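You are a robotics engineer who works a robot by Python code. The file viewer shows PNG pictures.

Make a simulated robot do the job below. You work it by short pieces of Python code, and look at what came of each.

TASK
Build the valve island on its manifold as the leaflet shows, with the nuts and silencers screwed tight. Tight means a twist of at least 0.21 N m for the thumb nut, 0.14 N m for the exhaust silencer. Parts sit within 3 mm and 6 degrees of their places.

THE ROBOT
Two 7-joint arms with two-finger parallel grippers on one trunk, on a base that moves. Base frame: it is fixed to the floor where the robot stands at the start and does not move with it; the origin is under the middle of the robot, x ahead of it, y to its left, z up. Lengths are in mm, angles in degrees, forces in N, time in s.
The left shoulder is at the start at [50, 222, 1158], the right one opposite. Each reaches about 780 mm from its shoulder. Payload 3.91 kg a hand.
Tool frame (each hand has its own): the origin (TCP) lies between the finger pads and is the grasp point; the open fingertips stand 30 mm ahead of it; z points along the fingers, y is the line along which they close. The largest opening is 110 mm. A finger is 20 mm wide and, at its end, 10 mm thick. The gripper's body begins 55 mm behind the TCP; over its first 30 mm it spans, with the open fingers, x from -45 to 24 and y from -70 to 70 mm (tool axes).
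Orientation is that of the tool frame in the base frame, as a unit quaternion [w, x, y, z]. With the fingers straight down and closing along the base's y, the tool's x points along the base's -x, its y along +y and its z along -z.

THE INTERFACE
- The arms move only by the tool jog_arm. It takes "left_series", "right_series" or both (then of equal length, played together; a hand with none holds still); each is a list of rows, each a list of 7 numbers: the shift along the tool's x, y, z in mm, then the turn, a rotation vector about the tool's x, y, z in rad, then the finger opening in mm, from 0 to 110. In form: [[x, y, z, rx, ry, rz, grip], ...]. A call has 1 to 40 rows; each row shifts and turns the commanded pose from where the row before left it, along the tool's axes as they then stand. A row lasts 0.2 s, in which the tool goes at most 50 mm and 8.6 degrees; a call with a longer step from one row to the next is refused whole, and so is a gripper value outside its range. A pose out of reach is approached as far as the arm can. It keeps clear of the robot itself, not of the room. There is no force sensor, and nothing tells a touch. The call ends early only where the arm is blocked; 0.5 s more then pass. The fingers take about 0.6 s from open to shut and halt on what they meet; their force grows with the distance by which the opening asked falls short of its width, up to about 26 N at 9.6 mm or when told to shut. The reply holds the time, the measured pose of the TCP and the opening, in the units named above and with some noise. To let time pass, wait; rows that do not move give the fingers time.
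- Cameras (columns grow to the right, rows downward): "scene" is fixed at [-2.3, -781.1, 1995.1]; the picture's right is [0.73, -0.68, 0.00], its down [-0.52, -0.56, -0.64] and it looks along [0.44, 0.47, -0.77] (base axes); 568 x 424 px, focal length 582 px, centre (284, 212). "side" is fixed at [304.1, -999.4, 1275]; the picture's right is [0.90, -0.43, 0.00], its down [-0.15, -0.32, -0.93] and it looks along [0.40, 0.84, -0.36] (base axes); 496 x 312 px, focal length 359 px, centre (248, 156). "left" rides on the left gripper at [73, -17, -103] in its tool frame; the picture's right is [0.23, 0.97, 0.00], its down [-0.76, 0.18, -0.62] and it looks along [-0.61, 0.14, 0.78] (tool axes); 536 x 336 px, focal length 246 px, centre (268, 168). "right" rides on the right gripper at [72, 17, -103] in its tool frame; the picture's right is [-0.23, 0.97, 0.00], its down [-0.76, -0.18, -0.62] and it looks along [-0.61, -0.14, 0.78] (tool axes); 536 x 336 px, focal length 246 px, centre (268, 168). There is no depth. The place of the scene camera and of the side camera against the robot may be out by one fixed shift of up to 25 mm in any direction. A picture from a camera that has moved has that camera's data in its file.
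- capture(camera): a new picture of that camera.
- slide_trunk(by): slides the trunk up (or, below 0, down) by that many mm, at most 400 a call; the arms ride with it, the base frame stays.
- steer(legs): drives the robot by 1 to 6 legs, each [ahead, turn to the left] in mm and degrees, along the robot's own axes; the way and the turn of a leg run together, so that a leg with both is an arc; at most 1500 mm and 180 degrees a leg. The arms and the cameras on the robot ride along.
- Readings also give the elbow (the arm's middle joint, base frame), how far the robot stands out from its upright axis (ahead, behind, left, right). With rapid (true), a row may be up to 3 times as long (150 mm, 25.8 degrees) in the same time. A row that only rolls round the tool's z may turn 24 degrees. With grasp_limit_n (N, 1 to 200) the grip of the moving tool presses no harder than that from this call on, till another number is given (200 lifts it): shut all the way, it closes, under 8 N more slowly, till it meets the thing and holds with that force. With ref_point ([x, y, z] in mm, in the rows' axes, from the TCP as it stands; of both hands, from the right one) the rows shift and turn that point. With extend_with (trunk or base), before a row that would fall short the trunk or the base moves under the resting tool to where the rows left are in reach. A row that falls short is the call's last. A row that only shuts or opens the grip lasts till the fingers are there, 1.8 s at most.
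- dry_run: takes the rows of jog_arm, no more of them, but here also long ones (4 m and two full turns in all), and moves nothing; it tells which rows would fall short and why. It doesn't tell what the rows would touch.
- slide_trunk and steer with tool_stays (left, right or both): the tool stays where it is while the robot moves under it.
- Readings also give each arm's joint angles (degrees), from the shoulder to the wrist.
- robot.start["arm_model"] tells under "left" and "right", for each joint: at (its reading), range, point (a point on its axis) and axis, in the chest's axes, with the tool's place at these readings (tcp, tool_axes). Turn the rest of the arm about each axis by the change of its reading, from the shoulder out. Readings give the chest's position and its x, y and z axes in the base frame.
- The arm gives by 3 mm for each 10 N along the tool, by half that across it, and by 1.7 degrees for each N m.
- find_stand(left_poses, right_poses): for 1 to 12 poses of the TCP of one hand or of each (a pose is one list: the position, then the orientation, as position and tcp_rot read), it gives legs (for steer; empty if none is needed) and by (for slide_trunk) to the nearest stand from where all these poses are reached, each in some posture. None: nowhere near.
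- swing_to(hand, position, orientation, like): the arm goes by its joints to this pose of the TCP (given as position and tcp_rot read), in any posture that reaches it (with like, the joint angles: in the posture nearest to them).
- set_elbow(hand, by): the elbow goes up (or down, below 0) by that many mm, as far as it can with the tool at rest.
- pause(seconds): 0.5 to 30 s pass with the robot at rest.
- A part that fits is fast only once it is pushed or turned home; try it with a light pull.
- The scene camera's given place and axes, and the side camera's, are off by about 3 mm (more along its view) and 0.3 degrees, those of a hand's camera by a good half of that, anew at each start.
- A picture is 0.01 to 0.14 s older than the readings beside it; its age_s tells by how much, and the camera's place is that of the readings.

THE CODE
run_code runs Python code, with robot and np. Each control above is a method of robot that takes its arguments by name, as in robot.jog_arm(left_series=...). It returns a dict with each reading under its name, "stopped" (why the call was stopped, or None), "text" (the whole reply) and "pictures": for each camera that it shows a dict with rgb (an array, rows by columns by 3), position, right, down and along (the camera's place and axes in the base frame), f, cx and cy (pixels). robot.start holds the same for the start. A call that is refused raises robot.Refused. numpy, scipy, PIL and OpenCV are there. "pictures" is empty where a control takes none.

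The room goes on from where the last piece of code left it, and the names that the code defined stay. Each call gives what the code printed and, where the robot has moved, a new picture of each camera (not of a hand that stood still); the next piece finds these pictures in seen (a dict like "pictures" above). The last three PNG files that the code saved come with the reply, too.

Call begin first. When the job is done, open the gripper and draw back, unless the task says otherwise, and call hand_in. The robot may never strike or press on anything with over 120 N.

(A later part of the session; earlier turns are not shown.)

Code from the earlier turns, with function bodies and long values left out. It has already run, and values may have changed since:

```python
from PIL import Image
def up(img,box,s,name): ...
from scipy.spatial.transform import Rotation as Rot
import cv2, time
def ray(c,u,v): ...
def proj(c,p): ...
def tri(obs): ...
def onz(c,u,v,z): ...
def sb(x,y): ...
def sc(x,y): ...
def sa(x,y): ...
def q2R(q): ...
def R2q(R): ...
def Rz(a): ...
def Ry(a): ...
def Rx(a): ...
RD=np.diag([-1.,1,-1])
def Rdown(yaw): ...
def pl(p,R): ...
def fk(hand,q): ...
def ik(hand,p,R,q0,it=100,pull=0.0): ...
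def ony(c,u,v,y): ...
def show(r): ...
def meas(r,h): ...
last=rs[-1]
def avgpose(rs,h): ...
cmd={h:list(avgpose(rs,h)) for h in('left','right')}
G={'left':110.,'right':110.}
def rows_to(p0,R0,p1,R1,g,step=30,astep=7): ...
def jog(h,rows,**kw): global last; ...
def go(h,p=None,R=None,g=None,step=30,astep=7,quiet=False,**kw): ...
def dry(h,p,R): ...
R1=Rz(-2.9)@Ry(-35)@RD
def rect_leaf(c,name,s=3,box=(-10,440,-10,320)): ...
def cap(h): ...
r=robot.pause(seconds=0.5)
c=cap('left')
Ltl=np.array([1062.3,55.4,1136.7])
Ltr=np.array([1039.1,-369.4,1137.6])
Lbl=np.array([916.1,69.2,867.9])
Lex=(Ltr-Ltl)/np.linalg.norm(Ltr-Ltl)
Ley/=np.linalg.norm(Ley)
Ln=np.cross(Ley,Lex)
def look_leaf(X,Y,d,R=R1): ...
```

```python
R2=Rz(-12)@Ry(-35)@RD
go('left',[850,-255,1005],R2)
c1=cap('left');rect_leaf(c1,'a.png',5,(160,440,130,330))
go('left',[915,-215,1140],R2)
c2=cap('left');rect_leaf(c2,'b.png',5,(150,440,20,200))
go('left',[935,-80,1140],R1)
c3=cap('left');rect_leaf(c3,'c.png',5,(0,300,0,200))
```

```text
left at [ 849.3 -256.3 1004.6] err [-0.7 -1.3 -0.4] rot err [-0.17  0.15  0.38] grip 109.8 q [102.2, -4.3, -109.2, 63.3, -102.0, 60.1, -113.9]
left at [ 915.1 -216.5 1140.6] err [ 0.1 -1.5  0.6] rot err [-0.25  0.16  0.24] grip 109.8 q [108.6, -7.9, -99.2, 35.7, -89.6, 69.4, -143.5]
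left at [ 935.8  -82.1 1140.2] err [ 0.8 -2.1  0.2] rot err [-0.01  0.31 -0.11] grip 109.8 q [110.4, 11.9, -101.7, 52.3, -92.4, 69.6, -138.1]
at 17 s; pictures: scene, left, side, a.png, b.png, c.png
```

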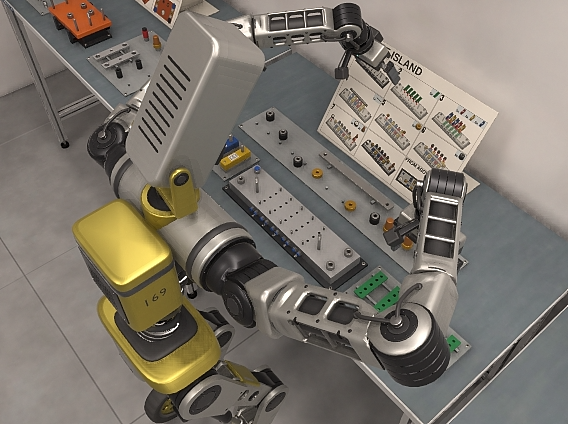

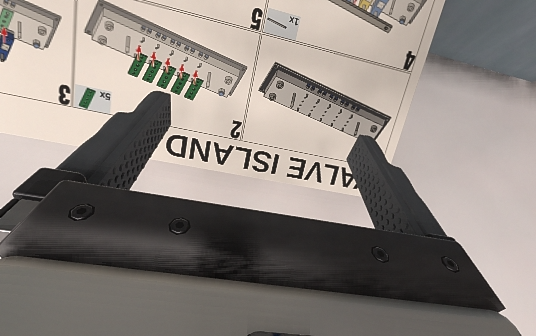

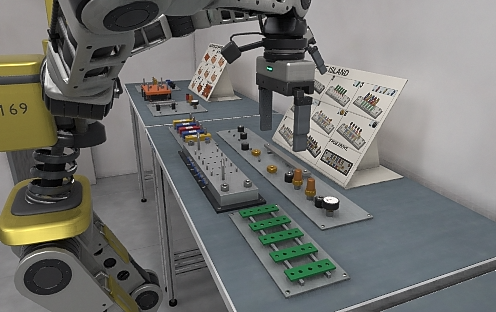

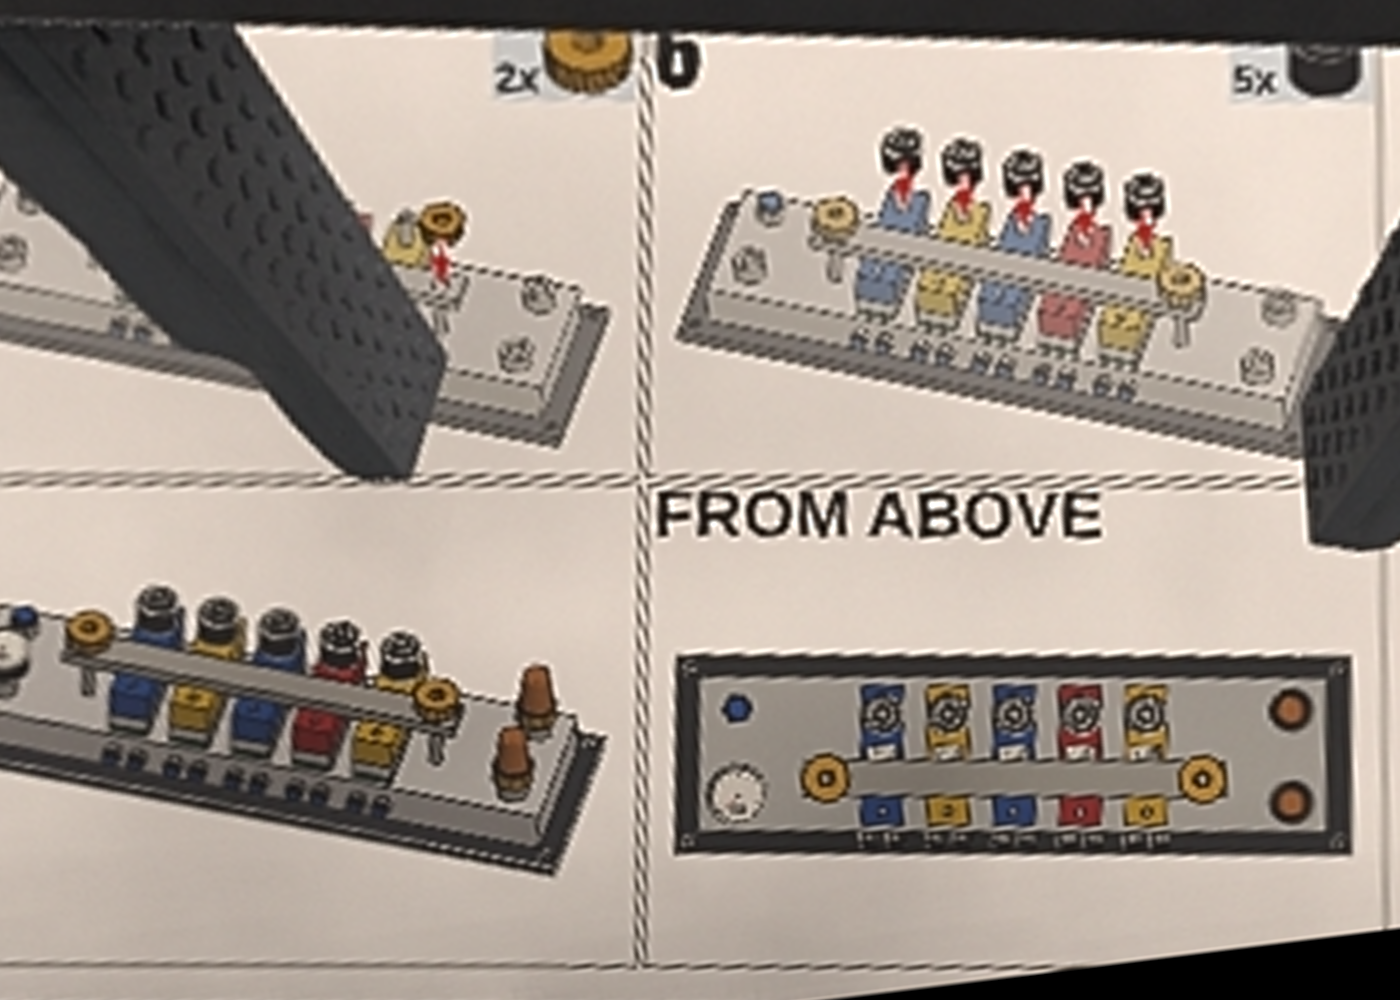

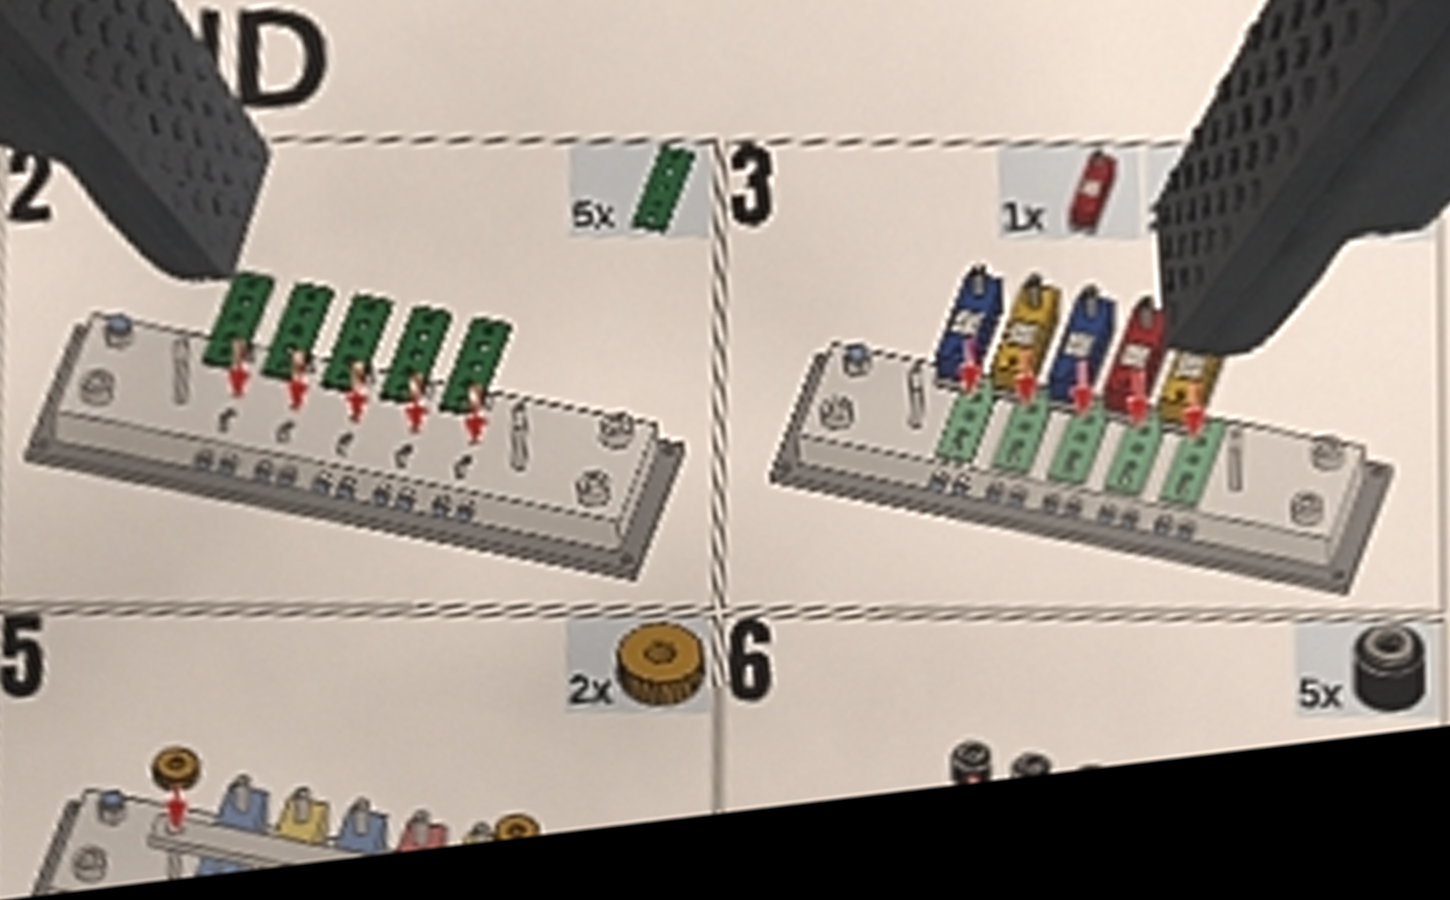

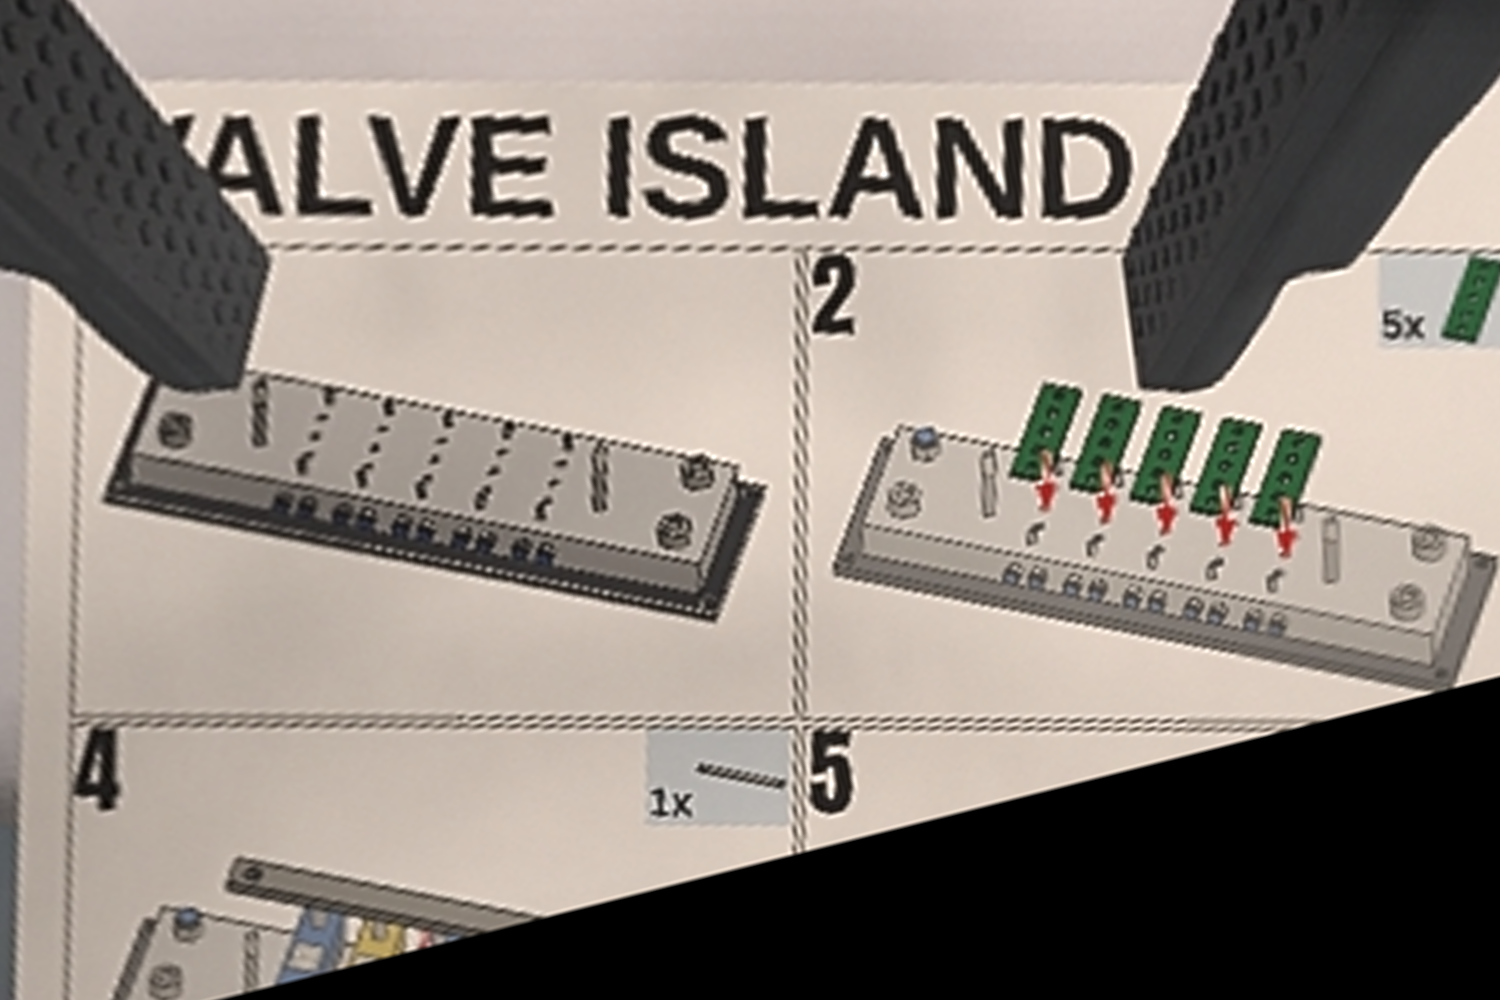

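```python
go('left',[850,-215,1005],R2)
R3=Rz(-8)@Ry(-42)@RD
go('left',[872,-250,975],R3)
c1=cap('left');rect_leaf(c1,'a.png',10,(285,435,245,315))
go('left',[850,-215,1005],R2)
go('left',[868,-20,985],Rz(-2.9)@Ry(-42)@RD)
c2=cap('left');rect_leaf(c2,'b.png',6,(0,250,140,325))
go('left',[760,40,1080],Rdown(-2.9))
```

```text
left at [ 849.6 -217.2 1002.3] err [-0.4 -2.2 -2.7] rot err [-0.07  0.14  0.06] grip 109.8 q [102.6, 3.2, -109.3, 71.7, -104.6, 59.5, -112.6]
left at [ 873.3 -251.1  975.1] err [ 1.3 -1.1  0.1] rot err [-0.03  0.04 -0.25] grip 109.8 q [97.9, -5.7, -113.0, 61.2, -113.5, 55.7, -104.1]
left at [ 848.8 -216.3 1004.9] err [-1.2 -1.3 -0.1] rot err [-0.26 -0.2  -0.23] grip 109.8 q [102.8, 3.9, -109.2, 72.6, -104.9, 59.2, -112.5]
left at [865.6 -21.6 984.3] err [-2.4 -1.6 -0.7] rot err [-0.24 -0.19 -0.01] grip 109.8 q [105.5, 33.3, -118.0, 94.6, -122.2, 52.4, -101.9]
left at [ 759.3   37.9 1079.9] err [-0.7 -2.1 -0.1] rot err [-0.23  0.01  0.04] grip 109.8 q [118.6, 39.0, -111.0, 86.8, -67.8, 89.1, -137.0]
at 25 s; pictures: scene, left, side, a.png, b.png
```

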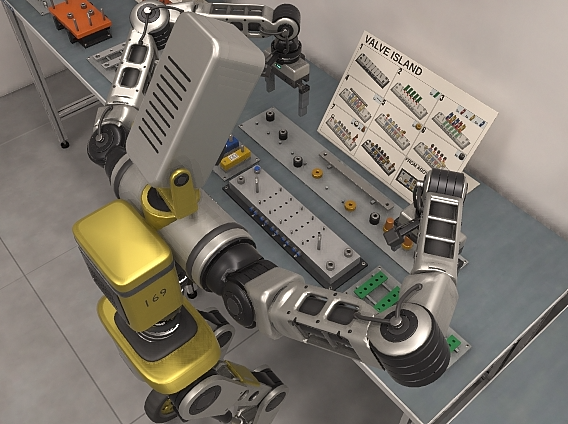

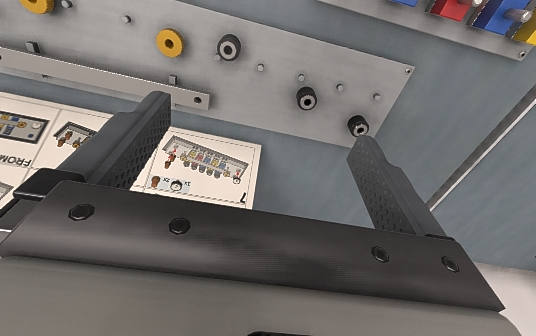

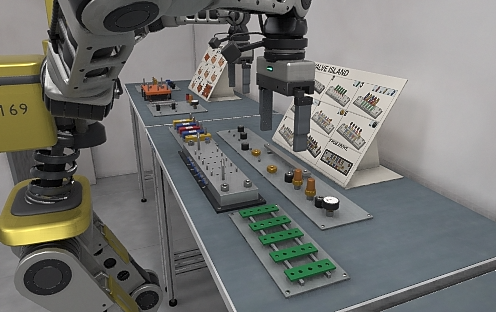

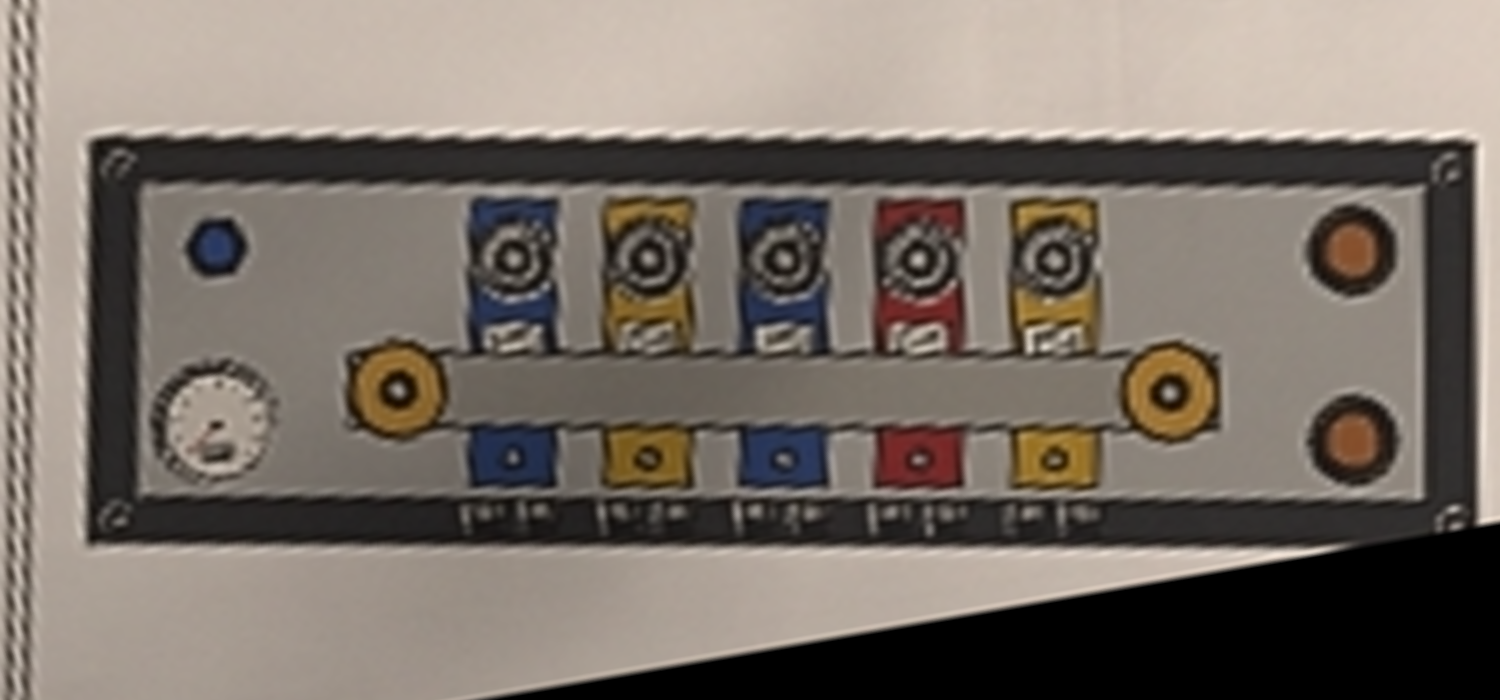

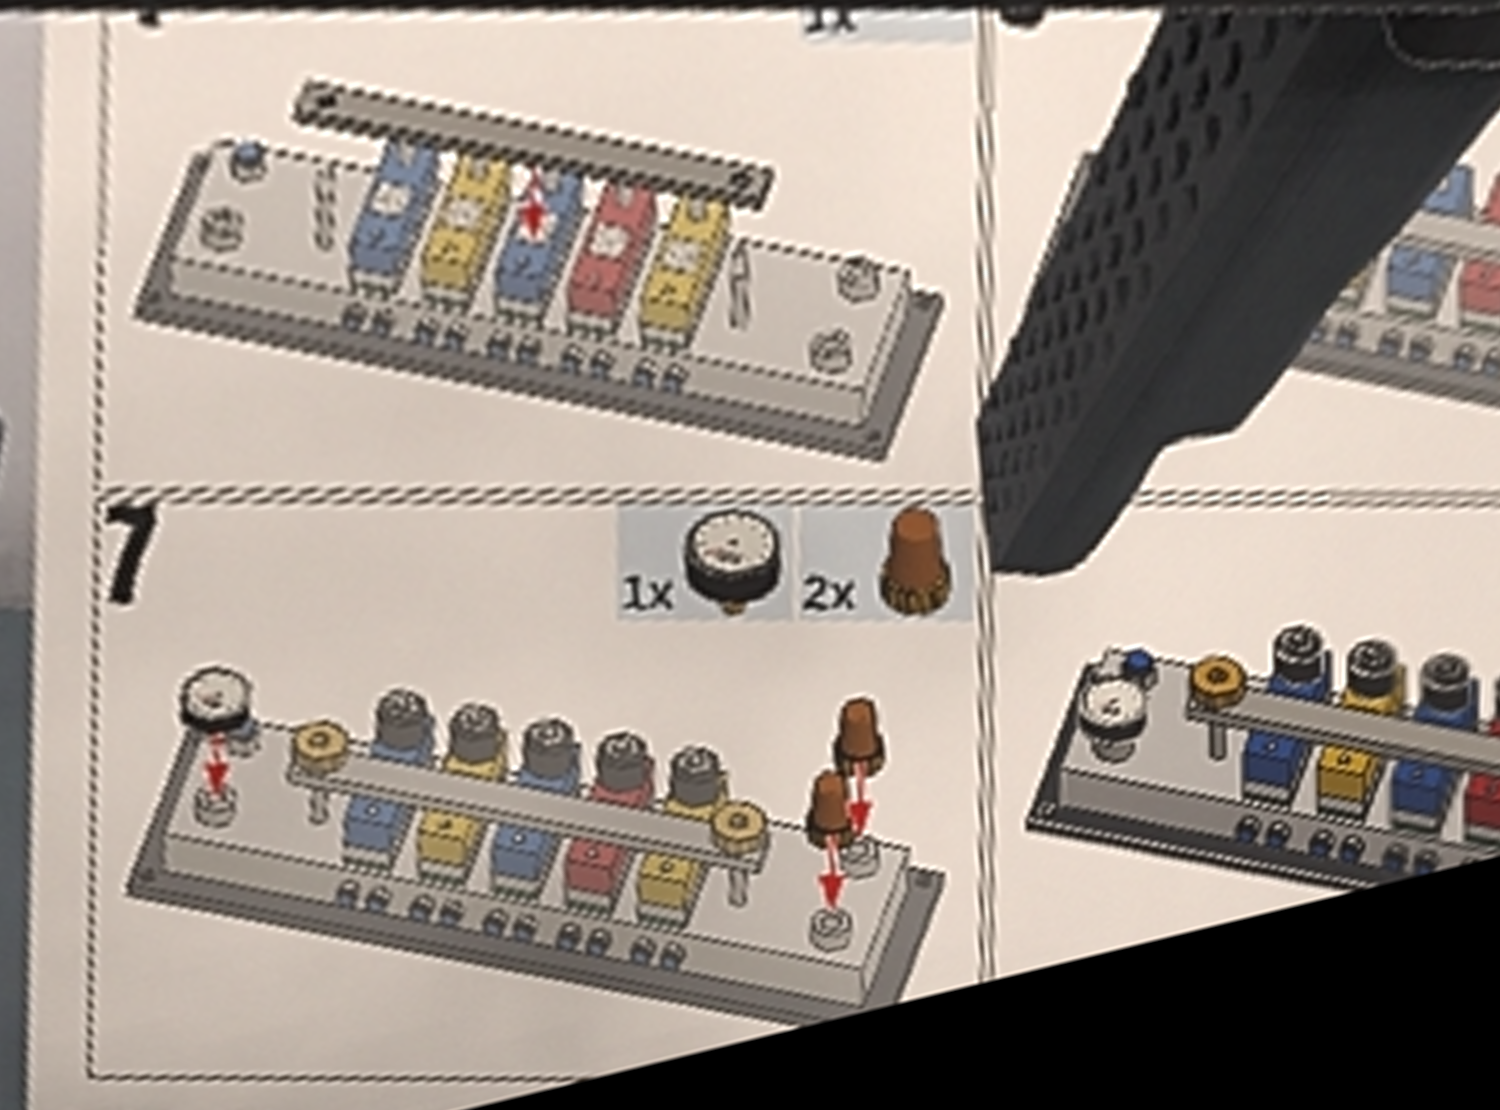

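```python
VIEWS=[]
def snap(h,tag='',settle=True):
    global last
    r=robot.pause(seconds=0.5) if settle else last
    last=r
    c=cap(h);p,R=meas(r,h)
    c=dict(c);c.update(hand=h,p=p,R=R,cp=cmd[h][0].copy(),cR=cmd[h][1].copy(),tag=tag,q=r[h+'_joint angles'],g=r[h+'_grip_width'],chest=r['chest position'],chax=r['chest axes'])
    VIEWS.append(c);return c
def sheet(ims,name,cols=2,s=1.0):
    ims=[cv2.resize(i,None,fx=s,fy=s,interpolation=cv2.INTER_CUBIC) if s!=1 else i for i in ims]
    H=max(i.shape[0] for i in ims);W=max(i.shape[1] for i in ims)
    rows=(len(ims)+cols-1)//cols
    out=np.zeros((rows*(H+4),cols*(W+4),3),np.uint8)
    for k,i in enumerate(ims):
        out[(k//cols)*(H+4):(k//cols)*(H+4)+i.shape[0],(k%cols)*(W+4):(k%cols)*(W+4)+i.shape[1]]=i
    Image.fromarray(out).save(name)
go('left',[600,0,1060],Rdown(-2.9))
for p,yaw in [([600,-40,1020],-2.9),([590,-130,1020],-2.9),([585,-210,1020],-2.9),([600,-150,1020],-50),([610,-100,1020],-90),([600,-110,1020],35)]:
    go('left',p,Rdown(yaw));snap('left','man')
sheet([v['rgb'][:230] for v in VIEWS],'a.png',2,1.5)
```

```text
left at [ 599.     1.2 1060.4] err [-1.   1.2  0.4] rot err [-0.23 -0.11  0.15] grip 109.8 q [125.8, 48.6, -109.8, 126.6, -66.8, 82.8, -107.9]
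left at [ 599.   -40.5 1020.8] err [-1.  -0.5  0.8] rot err [-0.23  0.01  0.15] grip 109.8 q [121.0, 39.2, -112.1, 125.7, -71.2, 75.4, -101.0]
left at [ 589.1 -129.1 1021.5] err [-0.9  0.9  1.5] rot err [-0.23  0.01  0.15] grip 109.8 q [118.6, 20.9, -107.6, 117.6, -68.5, 72.6, -91.2]
left at [ 583.1 -212.2 1021.9] err [-1.9 -2.2  1.9] rot err [-0.23  0.12  0.15] grip 109.8 q [116.8, 5.1, -104.5, 104.7, -66.0, 72.9, -87.8]
left at [ 600.3 -150.  1022. ] err [0.3 0.  2. ] rot err [-0.01  0.26 -0.31] grip 109.8 q [112.3, 18.4, -101.5, 112.4, -71.5, 78.4, -137.9]
left at [ 608.1 -107.  1019.9] err [-1.9 -7.  -0.1] rot err [-0.08  0.08  5.11] grip 109.8 q [87.7, 27.1, -77.1, 117.1, -86.3, 101.4, -172.4]
left at [ 598.6 -116.6 1020.3] err [-1.4 -6.6  0.3] rot err [-0.03  0.11  4.73] grip 109.8 q [95.3, 25.8, -83.9, 117.2, -81.8, 95.1, -45.8]
at 40 s; pictures: scene, left, side, a.png
```

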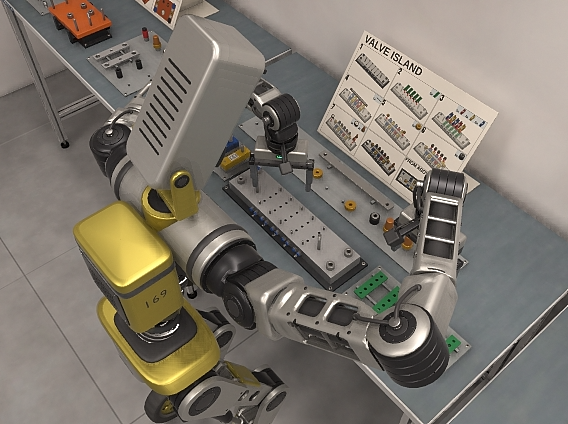

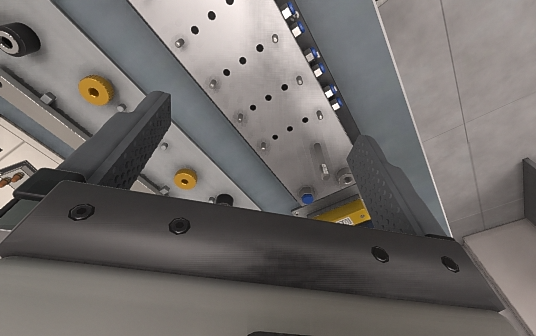

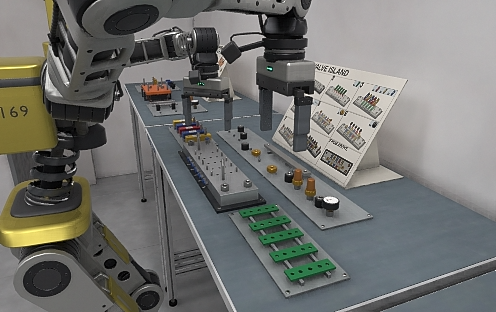

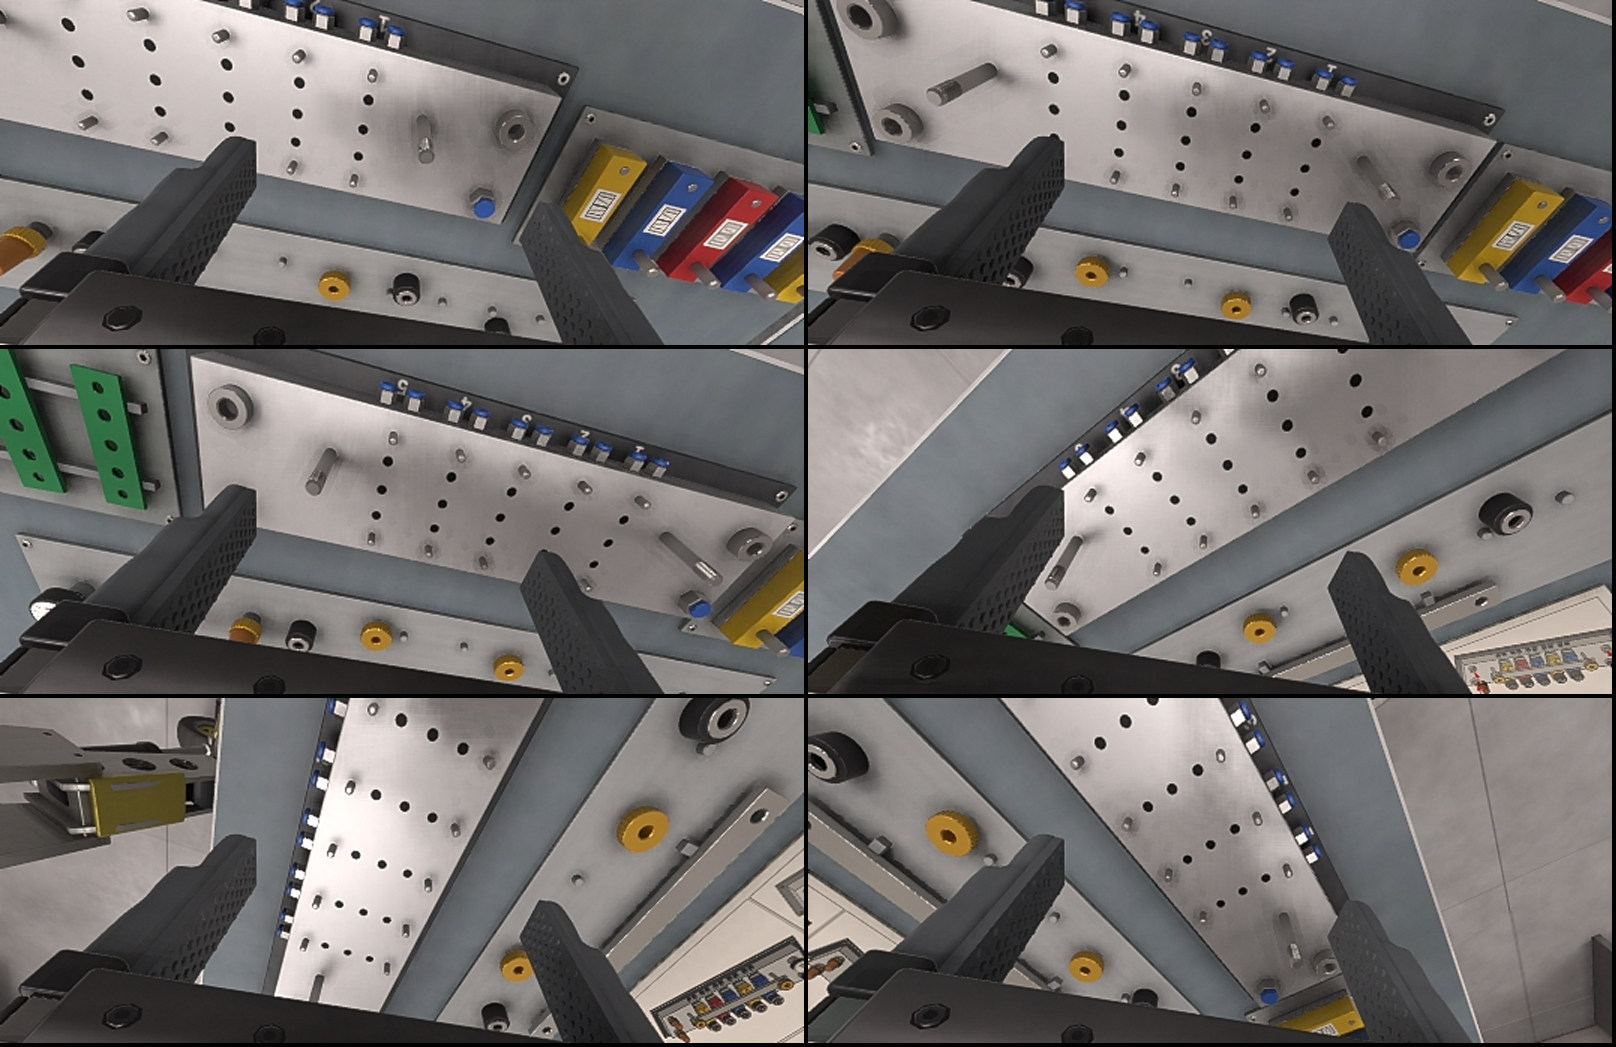

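```python
print(last['text'])
cmd['left']=list(meas(last,'left'))
def V(k,x,y): # sheet coords
    return (VIEWS[k],(x-(k%2)*808+0.5)/1.5-0.5,(y-(k//2)*349+0.5)/1.5-0.5)
H={'1a':[V(0,368,100),V(1,1315,143),V(2,623,519),V(5,1265,878)],'1c':[V(0,358,156),V(1,1295,192),V(2,593,564),V(5,1220,903)],
'5a':[V(0,68,24),V(1,1053,78),V(2,387,461),V(3,1109,510),V(4,325,945)],'5c':[V(0,87,95),V(2,376,515),V(3,1145,550),V(4,369,959)]}
HP={}
for k,v in H.items():
    p,e=tri(v);HP[k]=p;print(k,np.round(p,1),e)
```

```text
t: 39.8
left_position: [598.7, -116.5, 1020.3]
left_tcp_rot: [-0.002, -0.342, 0.94, -0.001]
left_grip_width: 109.8
left_joint angles: [95.3, 25.8, -83.9, 117.2, -81.8, 95.1, -45.7]
left_elbow: [598.9, 167.2, 1182.8]
right_position: [597.0, -499.0, 1099.9]
right_tcp_rot: [0.001, 0.025, 1.0, -0.001]
right_grip_width: 109.9
right_joint angles: [-12.4, 118.4, 24.6, 115.3, -60.7, 87.0, -145.9]
right_elbow: [340.7, -633.0, 1295.8]
trunk travel left (down, up): [-395.0, 87.0]
robot x, y, heading: [265.5, -152.3, -2.4]
stands out: [396.0, 293.0, 391.0, 554.0]
chest position: [262.7, -148.6, 1152.8]
chest axes: [[0.9991, -0.0417, 0.0], [0.0417, 0.9991, 0.0], [0.0, 0.0, 1.0]]
1a [592.3 -63.7 900.3] [array([ 0.5, -1.1]), array([-0.1,  0.1]), array([-1.8,  2.1]), array([ 1.6, -0.6])]
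1c [627.8 -65.7 900.5] [array([ 0.6, -0.9]), array([-0.9,  0.2]), array([-1.3,  1.5]), array([ 1.7, -0.1])]
5a [ 582.1 -221.5  900.9] [array([ 0.9, -1.2]), array([-0.5, -0.8]), array([-0.2,  1.7]), array([-0.1, -0.5]), array([0.2, 0.6])]
5c [ 617.6 -223.3  901.7] [array([ 0.7, -1.7]), array([-0.3,  1.7]), array([-0.5, -0.3]), array([0.2, 0.3])]
at 40 s; pictures: none, as the robot has not moved
```

```python
def go(h,p=None,R=None,g=None,step=30,astep=7,quiet=False,**kw):
    p0,R0=cmd[h]
    p=p0.copy() if p is None else np.array(p,float)
    R=R0.copy() if R is None else R
    if g is not None:G[h]=g
    r=jog(h,rows_to(p0,R0,p,R,G[h],step,astep),**kw)
    pm,Rm=meas(r,h)
    cmd[h]=[p,R]
    extra=[l for l in r['text'].split('\n') if l.split(':')[0] not in KEYS]
    if extra: print('NOTE',extra)
    if r['stopped'] or extra: cmd[h]=[pm,Rm]
    if not quiet or r['stopped'] or extra:
        print(h,'at',pm,'err',np.round(pm-p,1),'rot err',np.round(np.degrees(Rot.from_matrix(Rm@R.T).as_rotvec()),2),'grip',r[h+'_grip_width'],'q',r[h+'_joint angles'])
    return r
KEYS=set(l.split(':')[0] for l in last['text'].split('\n'))
for p,R in [([620,-140,1020],Rdown(90)),([640,-140,1020],Rdown(150)),([600,-140,1060],Rdown(60)),([600,-140,1060],Rz(10)@Ry(20)@RD),([600,-140,1010],Rz(10)@Ry(20)@RD),([600,-140,1020],Rz(-3)@Rx(-20)@Ry(10)@RD),([600,-140,1020],Rz(-3)@Rx(20)@Ry(10)@RD),([600,-140,1100],Rdown(-3))]:
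    go('left',p,R);snap('left','man')
go('left',[620,200,1060],Rdown(-2.9))
sheet([v['rgb'][:230] for v in VIEWS[6:]],'a.png',2,1.2)
```

```text
NOTE ["left joints allow a turn about the tool's z of: [170.0, -170.0]"]
left at [ 618.8 -141.2 1020. ] err [-1.2 -1.2  0. ] rot err [ 0.08 -0.24  0.  ] grip 109.8 q [96.8, 21.0, -86.2, 109.9, -82.1, 93.7, 1.8]
NOTE ["left joints allow a turn about the tool's z of: [230.0, -150.0]"]
left at [ 642.6 -140.5 1020.6] err [ 2.6 -0.5  0.6] rot err [ 0.14  0.08 -0.02] grip 109.8 q [99.3, 20.9, -89.5, 105.4, -80.6, 91.5, 57.0]
NOTE ["left joints allow a turn about the tool's z of: [150.0, -250.0]"]
left at [ 599.6 -138.5 1059.6] err [-0.4  1.5 -0.4] rot err [-0.16  0.04 -0.25] grip 109.8 q [98.2, 20.8, -79.5, 112.1, -77.8, 99.3, -24.7]
NOTE ["left joints allow a turn about the tool's z of: [90.0, -300.0]"]
left at [ 597.9 -140.7 1060.6] err [-2.1 -0.7  0.6] rot err [ 0.11 -0.23 -0.23] grip 109.8 q [92.2, 20.6, -76.4, 100.8, -65.0, 101.8, -82.2]
NOTE ["left joints allow a turn about the tool's z of: [90.0, -300.0]"]
left at [ 601.4 -141.3 1008.6] err [ 1.4 -1.3 -1.4] rot err [0.08 0.48 0.58] grip 109.8 q [86.7, 21.8, -79.8, 102.1, -70.5, 98.0, -83.8]
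NOTE ["left joints allow a turn about the tool's z of: [70.0, -320.0]"]
left at [ 599.5 -138.7 1021. ] err [-0.5  1.3  1. ] rot err [-0.04 -0.13  0.12] grip 109.8 q [82.2, 31.7, -72.7, 115.0, -77.9, 86.4, -98.9]
NOTE ["left joints allow a turn about the tool's z of: [80.0, -300.0]"]
left at [ 601.1 -140.9 1019.6] err [ 1.1 -0.9 -0.4] rot err [ 0.09 -0.36 -0.12] grip 109.8 q [103.4, 8.2, -96.6, 97.9, -68.3, 103.9, -90.1]
NOTE ["left joints allow a turn about the tool's z of: [80.0, -310.0]"]
left at [ 599.  -137.3 1099.8] err [-1.   2.7 -0.2] rot err [-0.23  0.12  0.02] grip 109.8 q [112.6, 21.6, -86.9, 109.1, -66.3, 93.4, -91.8]
NOTE ["left joints allow a turn about the tool's z of: [20.0, -310.0]"]
left at [ 618.9  200.7 1059.4] err [-1.1  0.7 -0.6] rot err [-0.23  0.12 -0.08] grip 109.8 q [104.9, 82.2, -86.5, 117.1, -79.4, 105.3, -144.2]
at 60 s; pictures: scene, left, side, a.png
```

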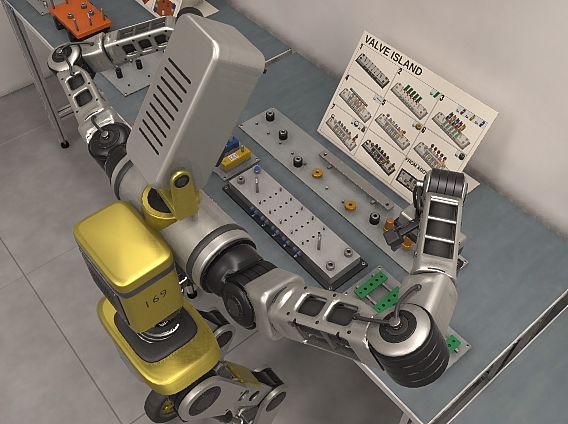

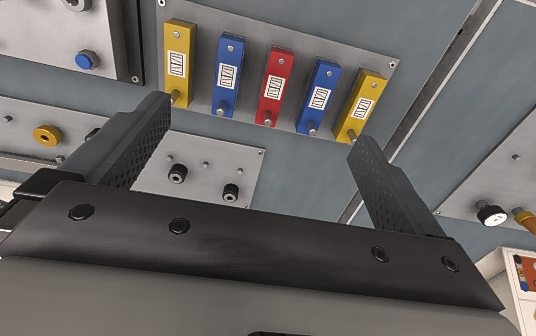

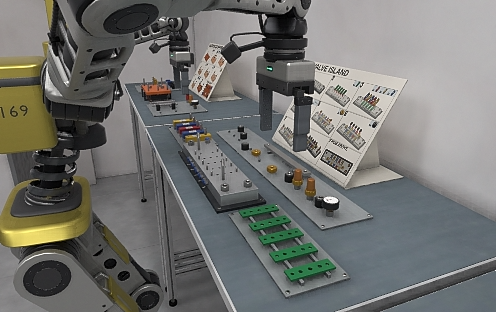

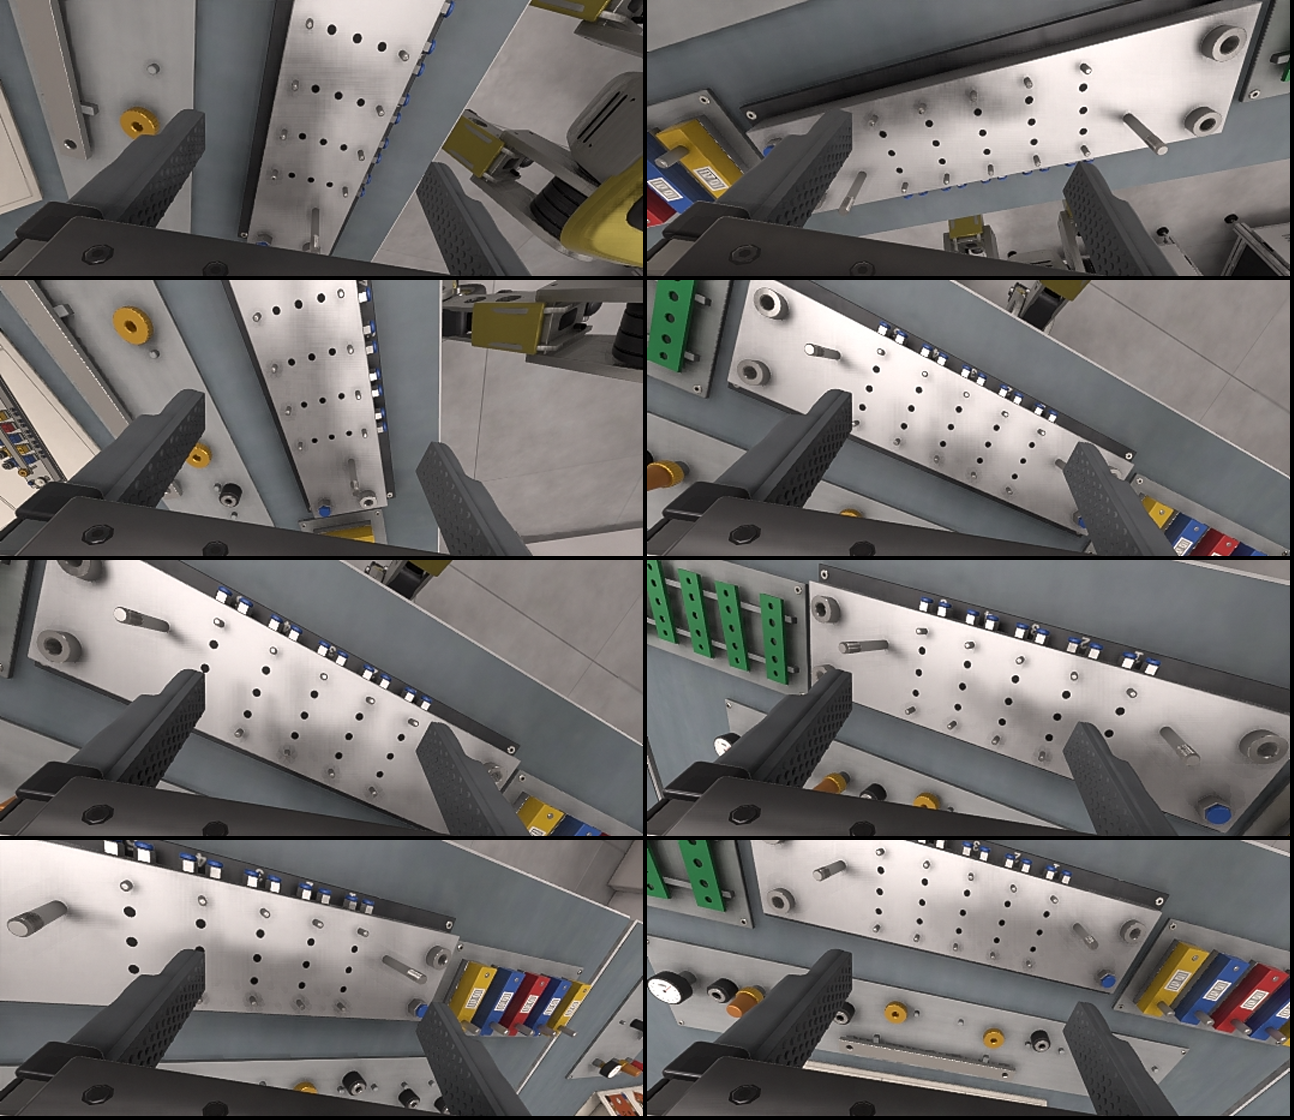

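```python
def extras(r): return [l for l in r['text'].split('\n') if l.split(':')[0] not in KEYS and 'joints allow a turn' not in l]
def go(h,p=None,R=None,g=None,step=30,astep=7,quiet=False,**kw):
    p0,R0=cmd[h]
    p=p0.copy() if p is None else np.array(p,float)
    R=R0.copy() if R is None else R
    if g is not None:G[h]=g
    r=jog(h,rows_to(p0,R0,p,R,G[h],step,astep),**kw)
    pm,Rm=meas(r,h)
    cmd[h]=[p,R]
    extra=extras(r)
    if extra: print('NOTE',extra)
    if r['stopped'] or extra: cmd[h]=[pm,Rm]
    if not quiet or r['stopped'] or extra:
        print(h,'at',pm,'err',np.round(pm-p,1),'rot err',np.round(np.degrees(Rot.from_matrix(Rm@R.T).as_rotvec()),2),'grip',r[h+'_grip_width'],'q',r[h+'_joint angles'])
    return r
n0=len(VIEWS)
go('right',[600,-300,1060],Rdown(-2.9))
for p,R in [([600,-220,1020],Rdown(-3)),([595,-140,1020],Rdown(-3)),([590,-60,1020],Rdown(-3)),([600,-140,1020],Rdown(40)),([600,-140,1020],Rdown(-45)),([610,-140,1020],Rdown(-90)),([640,-140,1020],Rdown(-150)),([600,-140,1060],Rdown(-60)),([600,-140,1060],Rz(-10)@Ry(20)@RD),([600,-140,1020],Rz(-3)@Rx(-20)@Ry(10)@RD),([600,-140,1020],Rz(-3)@Rx(20)@Ry(10)@RD),([600,-140,1100],Rdown(-3))]:
    go('right',p,R);snap('right','man')
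sheet([v['rgb'][:230] for v in VIEWS[n0:]],'a.png',3,1.0)
```

```text
right at [ 599.1 -301.2 1060.2] err [-0.9 -1.2  0.2] rot err [-0.12 -0.11  0.04] grip 109.9 q [-41.8, 143.3, 56.3, 121.9, -57.8, 71.7, -111.2]
NOTE ['right hand out of reach, approached as far as the arm can: row 2 (row 2: joint 1, 2 at its end (1 is at the shoulder); short by 3.0 mm and 0.0 degrees)']
right at [ 600.6 -250.1 1034.1] err [  0.6 -30.1  14.1] rot err [-0.23  0.01  0.14] grip 109.9 q [-66.1, 146.9, 79.5, 119.6, -71.3, 83.0, -96.1]
NOTE ['right hand out of reach, approached as far as the arm can: row 1 (row 1: joint 1, 2 at its end (1 is at the shoulder); short by 29.0 mm and 0.0 degrees)']
right at [ 600.3 -249.9 1033.7] err [   5.3 -109.9   13.7] rot err [-0.12 -0.11  0.14] grip 109.9 q [-66.0, 146.9, 79.2, 119.7, -71.3, 82.7, -96.1]
NOTE ['right hand out of reach, approached as far as the arm can: row 1 (row 1: joint 1, 2 at its end (1 is at the shoulder); short by 27.0 mm and 0.0 degrees)']
right at [ 598.9 -248.3 1034.8] err [   8.9 -188.3   14.8] rot err [-0.12 -0.11  0.14] grip 109.9 q [-66.0, 147.0, 79.2, 119.8, -71.3, 82.7, -96.0]
NOTE ['right hand out of reach, approached as far as the arm can: row 1 (row 1: joint 1, 2 at its end (1 is at the shoulder); short by 15.0 mm and 5.0 degrees)']
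right at [ 598.4 -248.1 1034.1] err [  -1.6 -108.1   14.1] rot err [  0.55   0.2  -42.18] grip 109.9 q [-66.1, 146.6, 79.4, 119.9, -71.3, 82.2, -96.6]
NOTE ['right hand out of reach, approached as far as the arm can: row 1 (row 1: joint 1, 2 at its end (1 is at the shoulder); short by 15.0 mm and 5.0 degrees)']
right at [ 598.3 -248.  1034.2] err [  -1.7 -108.    14.2] rot err [ 0.5  -0.33 42.25] grip 109.9 q [-66.1, 146.7, 79.3, 119.9, -71.3, 82.1, -96.2]
NOTE ['right hand out of reach, approached as far as the arm can: row 1 (row 1: joint 1, 2 at its end (1 is at the shoulder); short by 8.0 mm and 5.0 degrees)']
right at [ 597.9 -248.  1034.1] err [ -12.1 -108.    14.1] rot err [ 0.36 -0.53 85.64] grip 109.9 q [-65.9, 146.9, 79.0, 119.9, -71.2, 81.8, -94.5]
NOTE ['right hand out of reach, approached as far as the arm can: row 1 (row 1: joint 1, 2 at its end (1 is at the shoulder); short by 5.0 mm and 3.0 degrees)']
right at [ 598.6 -246.8 1034. ] err [ -41.4 -106.8   14. ] rot err [ -0.27  -1.32 141.85] grip 109.9 q [-66.3, 146.7, 79.5, 120.2, -71.8, 81.8, -90.3]
NOTE ['right hand out of reach, approached as far as the arm can: row 1 (row 1: joint 1, 2 at its end (1 is at the shoulder); short by 13.0 mm and 6.0 degrees)']
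right at [ 598.9 -248.  1035.6] err [  -1.1 -108.   -24.4] rot err [ 0.69 -0.94 51.28] grip 109.9 q [-66.2, 146.7, 79.6, 120.1, -71.6, 81.9, -89.8]
NOTE ['right hand out of reach, approached as far as the arm can: row 1 (row 1: joint 1, 2 at its end (1 is at the shoulder); short by 27.0 mm and 5.0 degrees)']
right at [ 598.6 -245.4 1034.9] err [  -1.4 -105.4  -25.1] rot err [ -2.01 -19.84   1.05] grip 109.9 q [-66.3, 146.7, 79.7, 119.8, -71.3, 81.8, -90.1]
NOTE ['right hand out of reach, approached as far as the arm can: row 1 (row 1: joint 1, 2 at its end (1 is at the shoulder); short by 27.0 mm and 6.0 degrees)']
right at [ 599.1 -246.6 1034. ] err [  -0.9 -106.6   14. ] rot err [ 20.09 -11.94  -4.02] grip 109.9 q [-66.3, 146.6, 79.7, 120.0, -71.3, 81.7, -90.1]
NOTE ['right hand out of reach, approached as far as the arm can: row 1 (row 1: joint 1, 2 at its end (1 is at the shoulder); short by 24.0 mm and 5.0 degrees)']
right at [ 598.5 -243.6 1035.6] err [  -1.5 -103.6   15.6] rot err [-18.47  -7.36  -7.61] grip 109.9 q [-66.6, 146.5, 79.9, 119.9, -70.9, 81.0, -90.2]
NOTE ['right hand out of reach, approached as far as the arm can: row 1 (row 1: joint 1, 2 at its end (1 is at the shoulder); short by 24.0 mm and 1.0 degrees)']
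right at [ 598.5 -243.8 1035.6] err [  -1.5 -103.8  -64.4] rot err [ 2.42  0.4  -5.83] grip 109.9 q [-66.6, 146.4, 79.9, 119.9, -70.9, 81.0, -90.2]
at 74 s; pictures: scene, right, side, a.png
```

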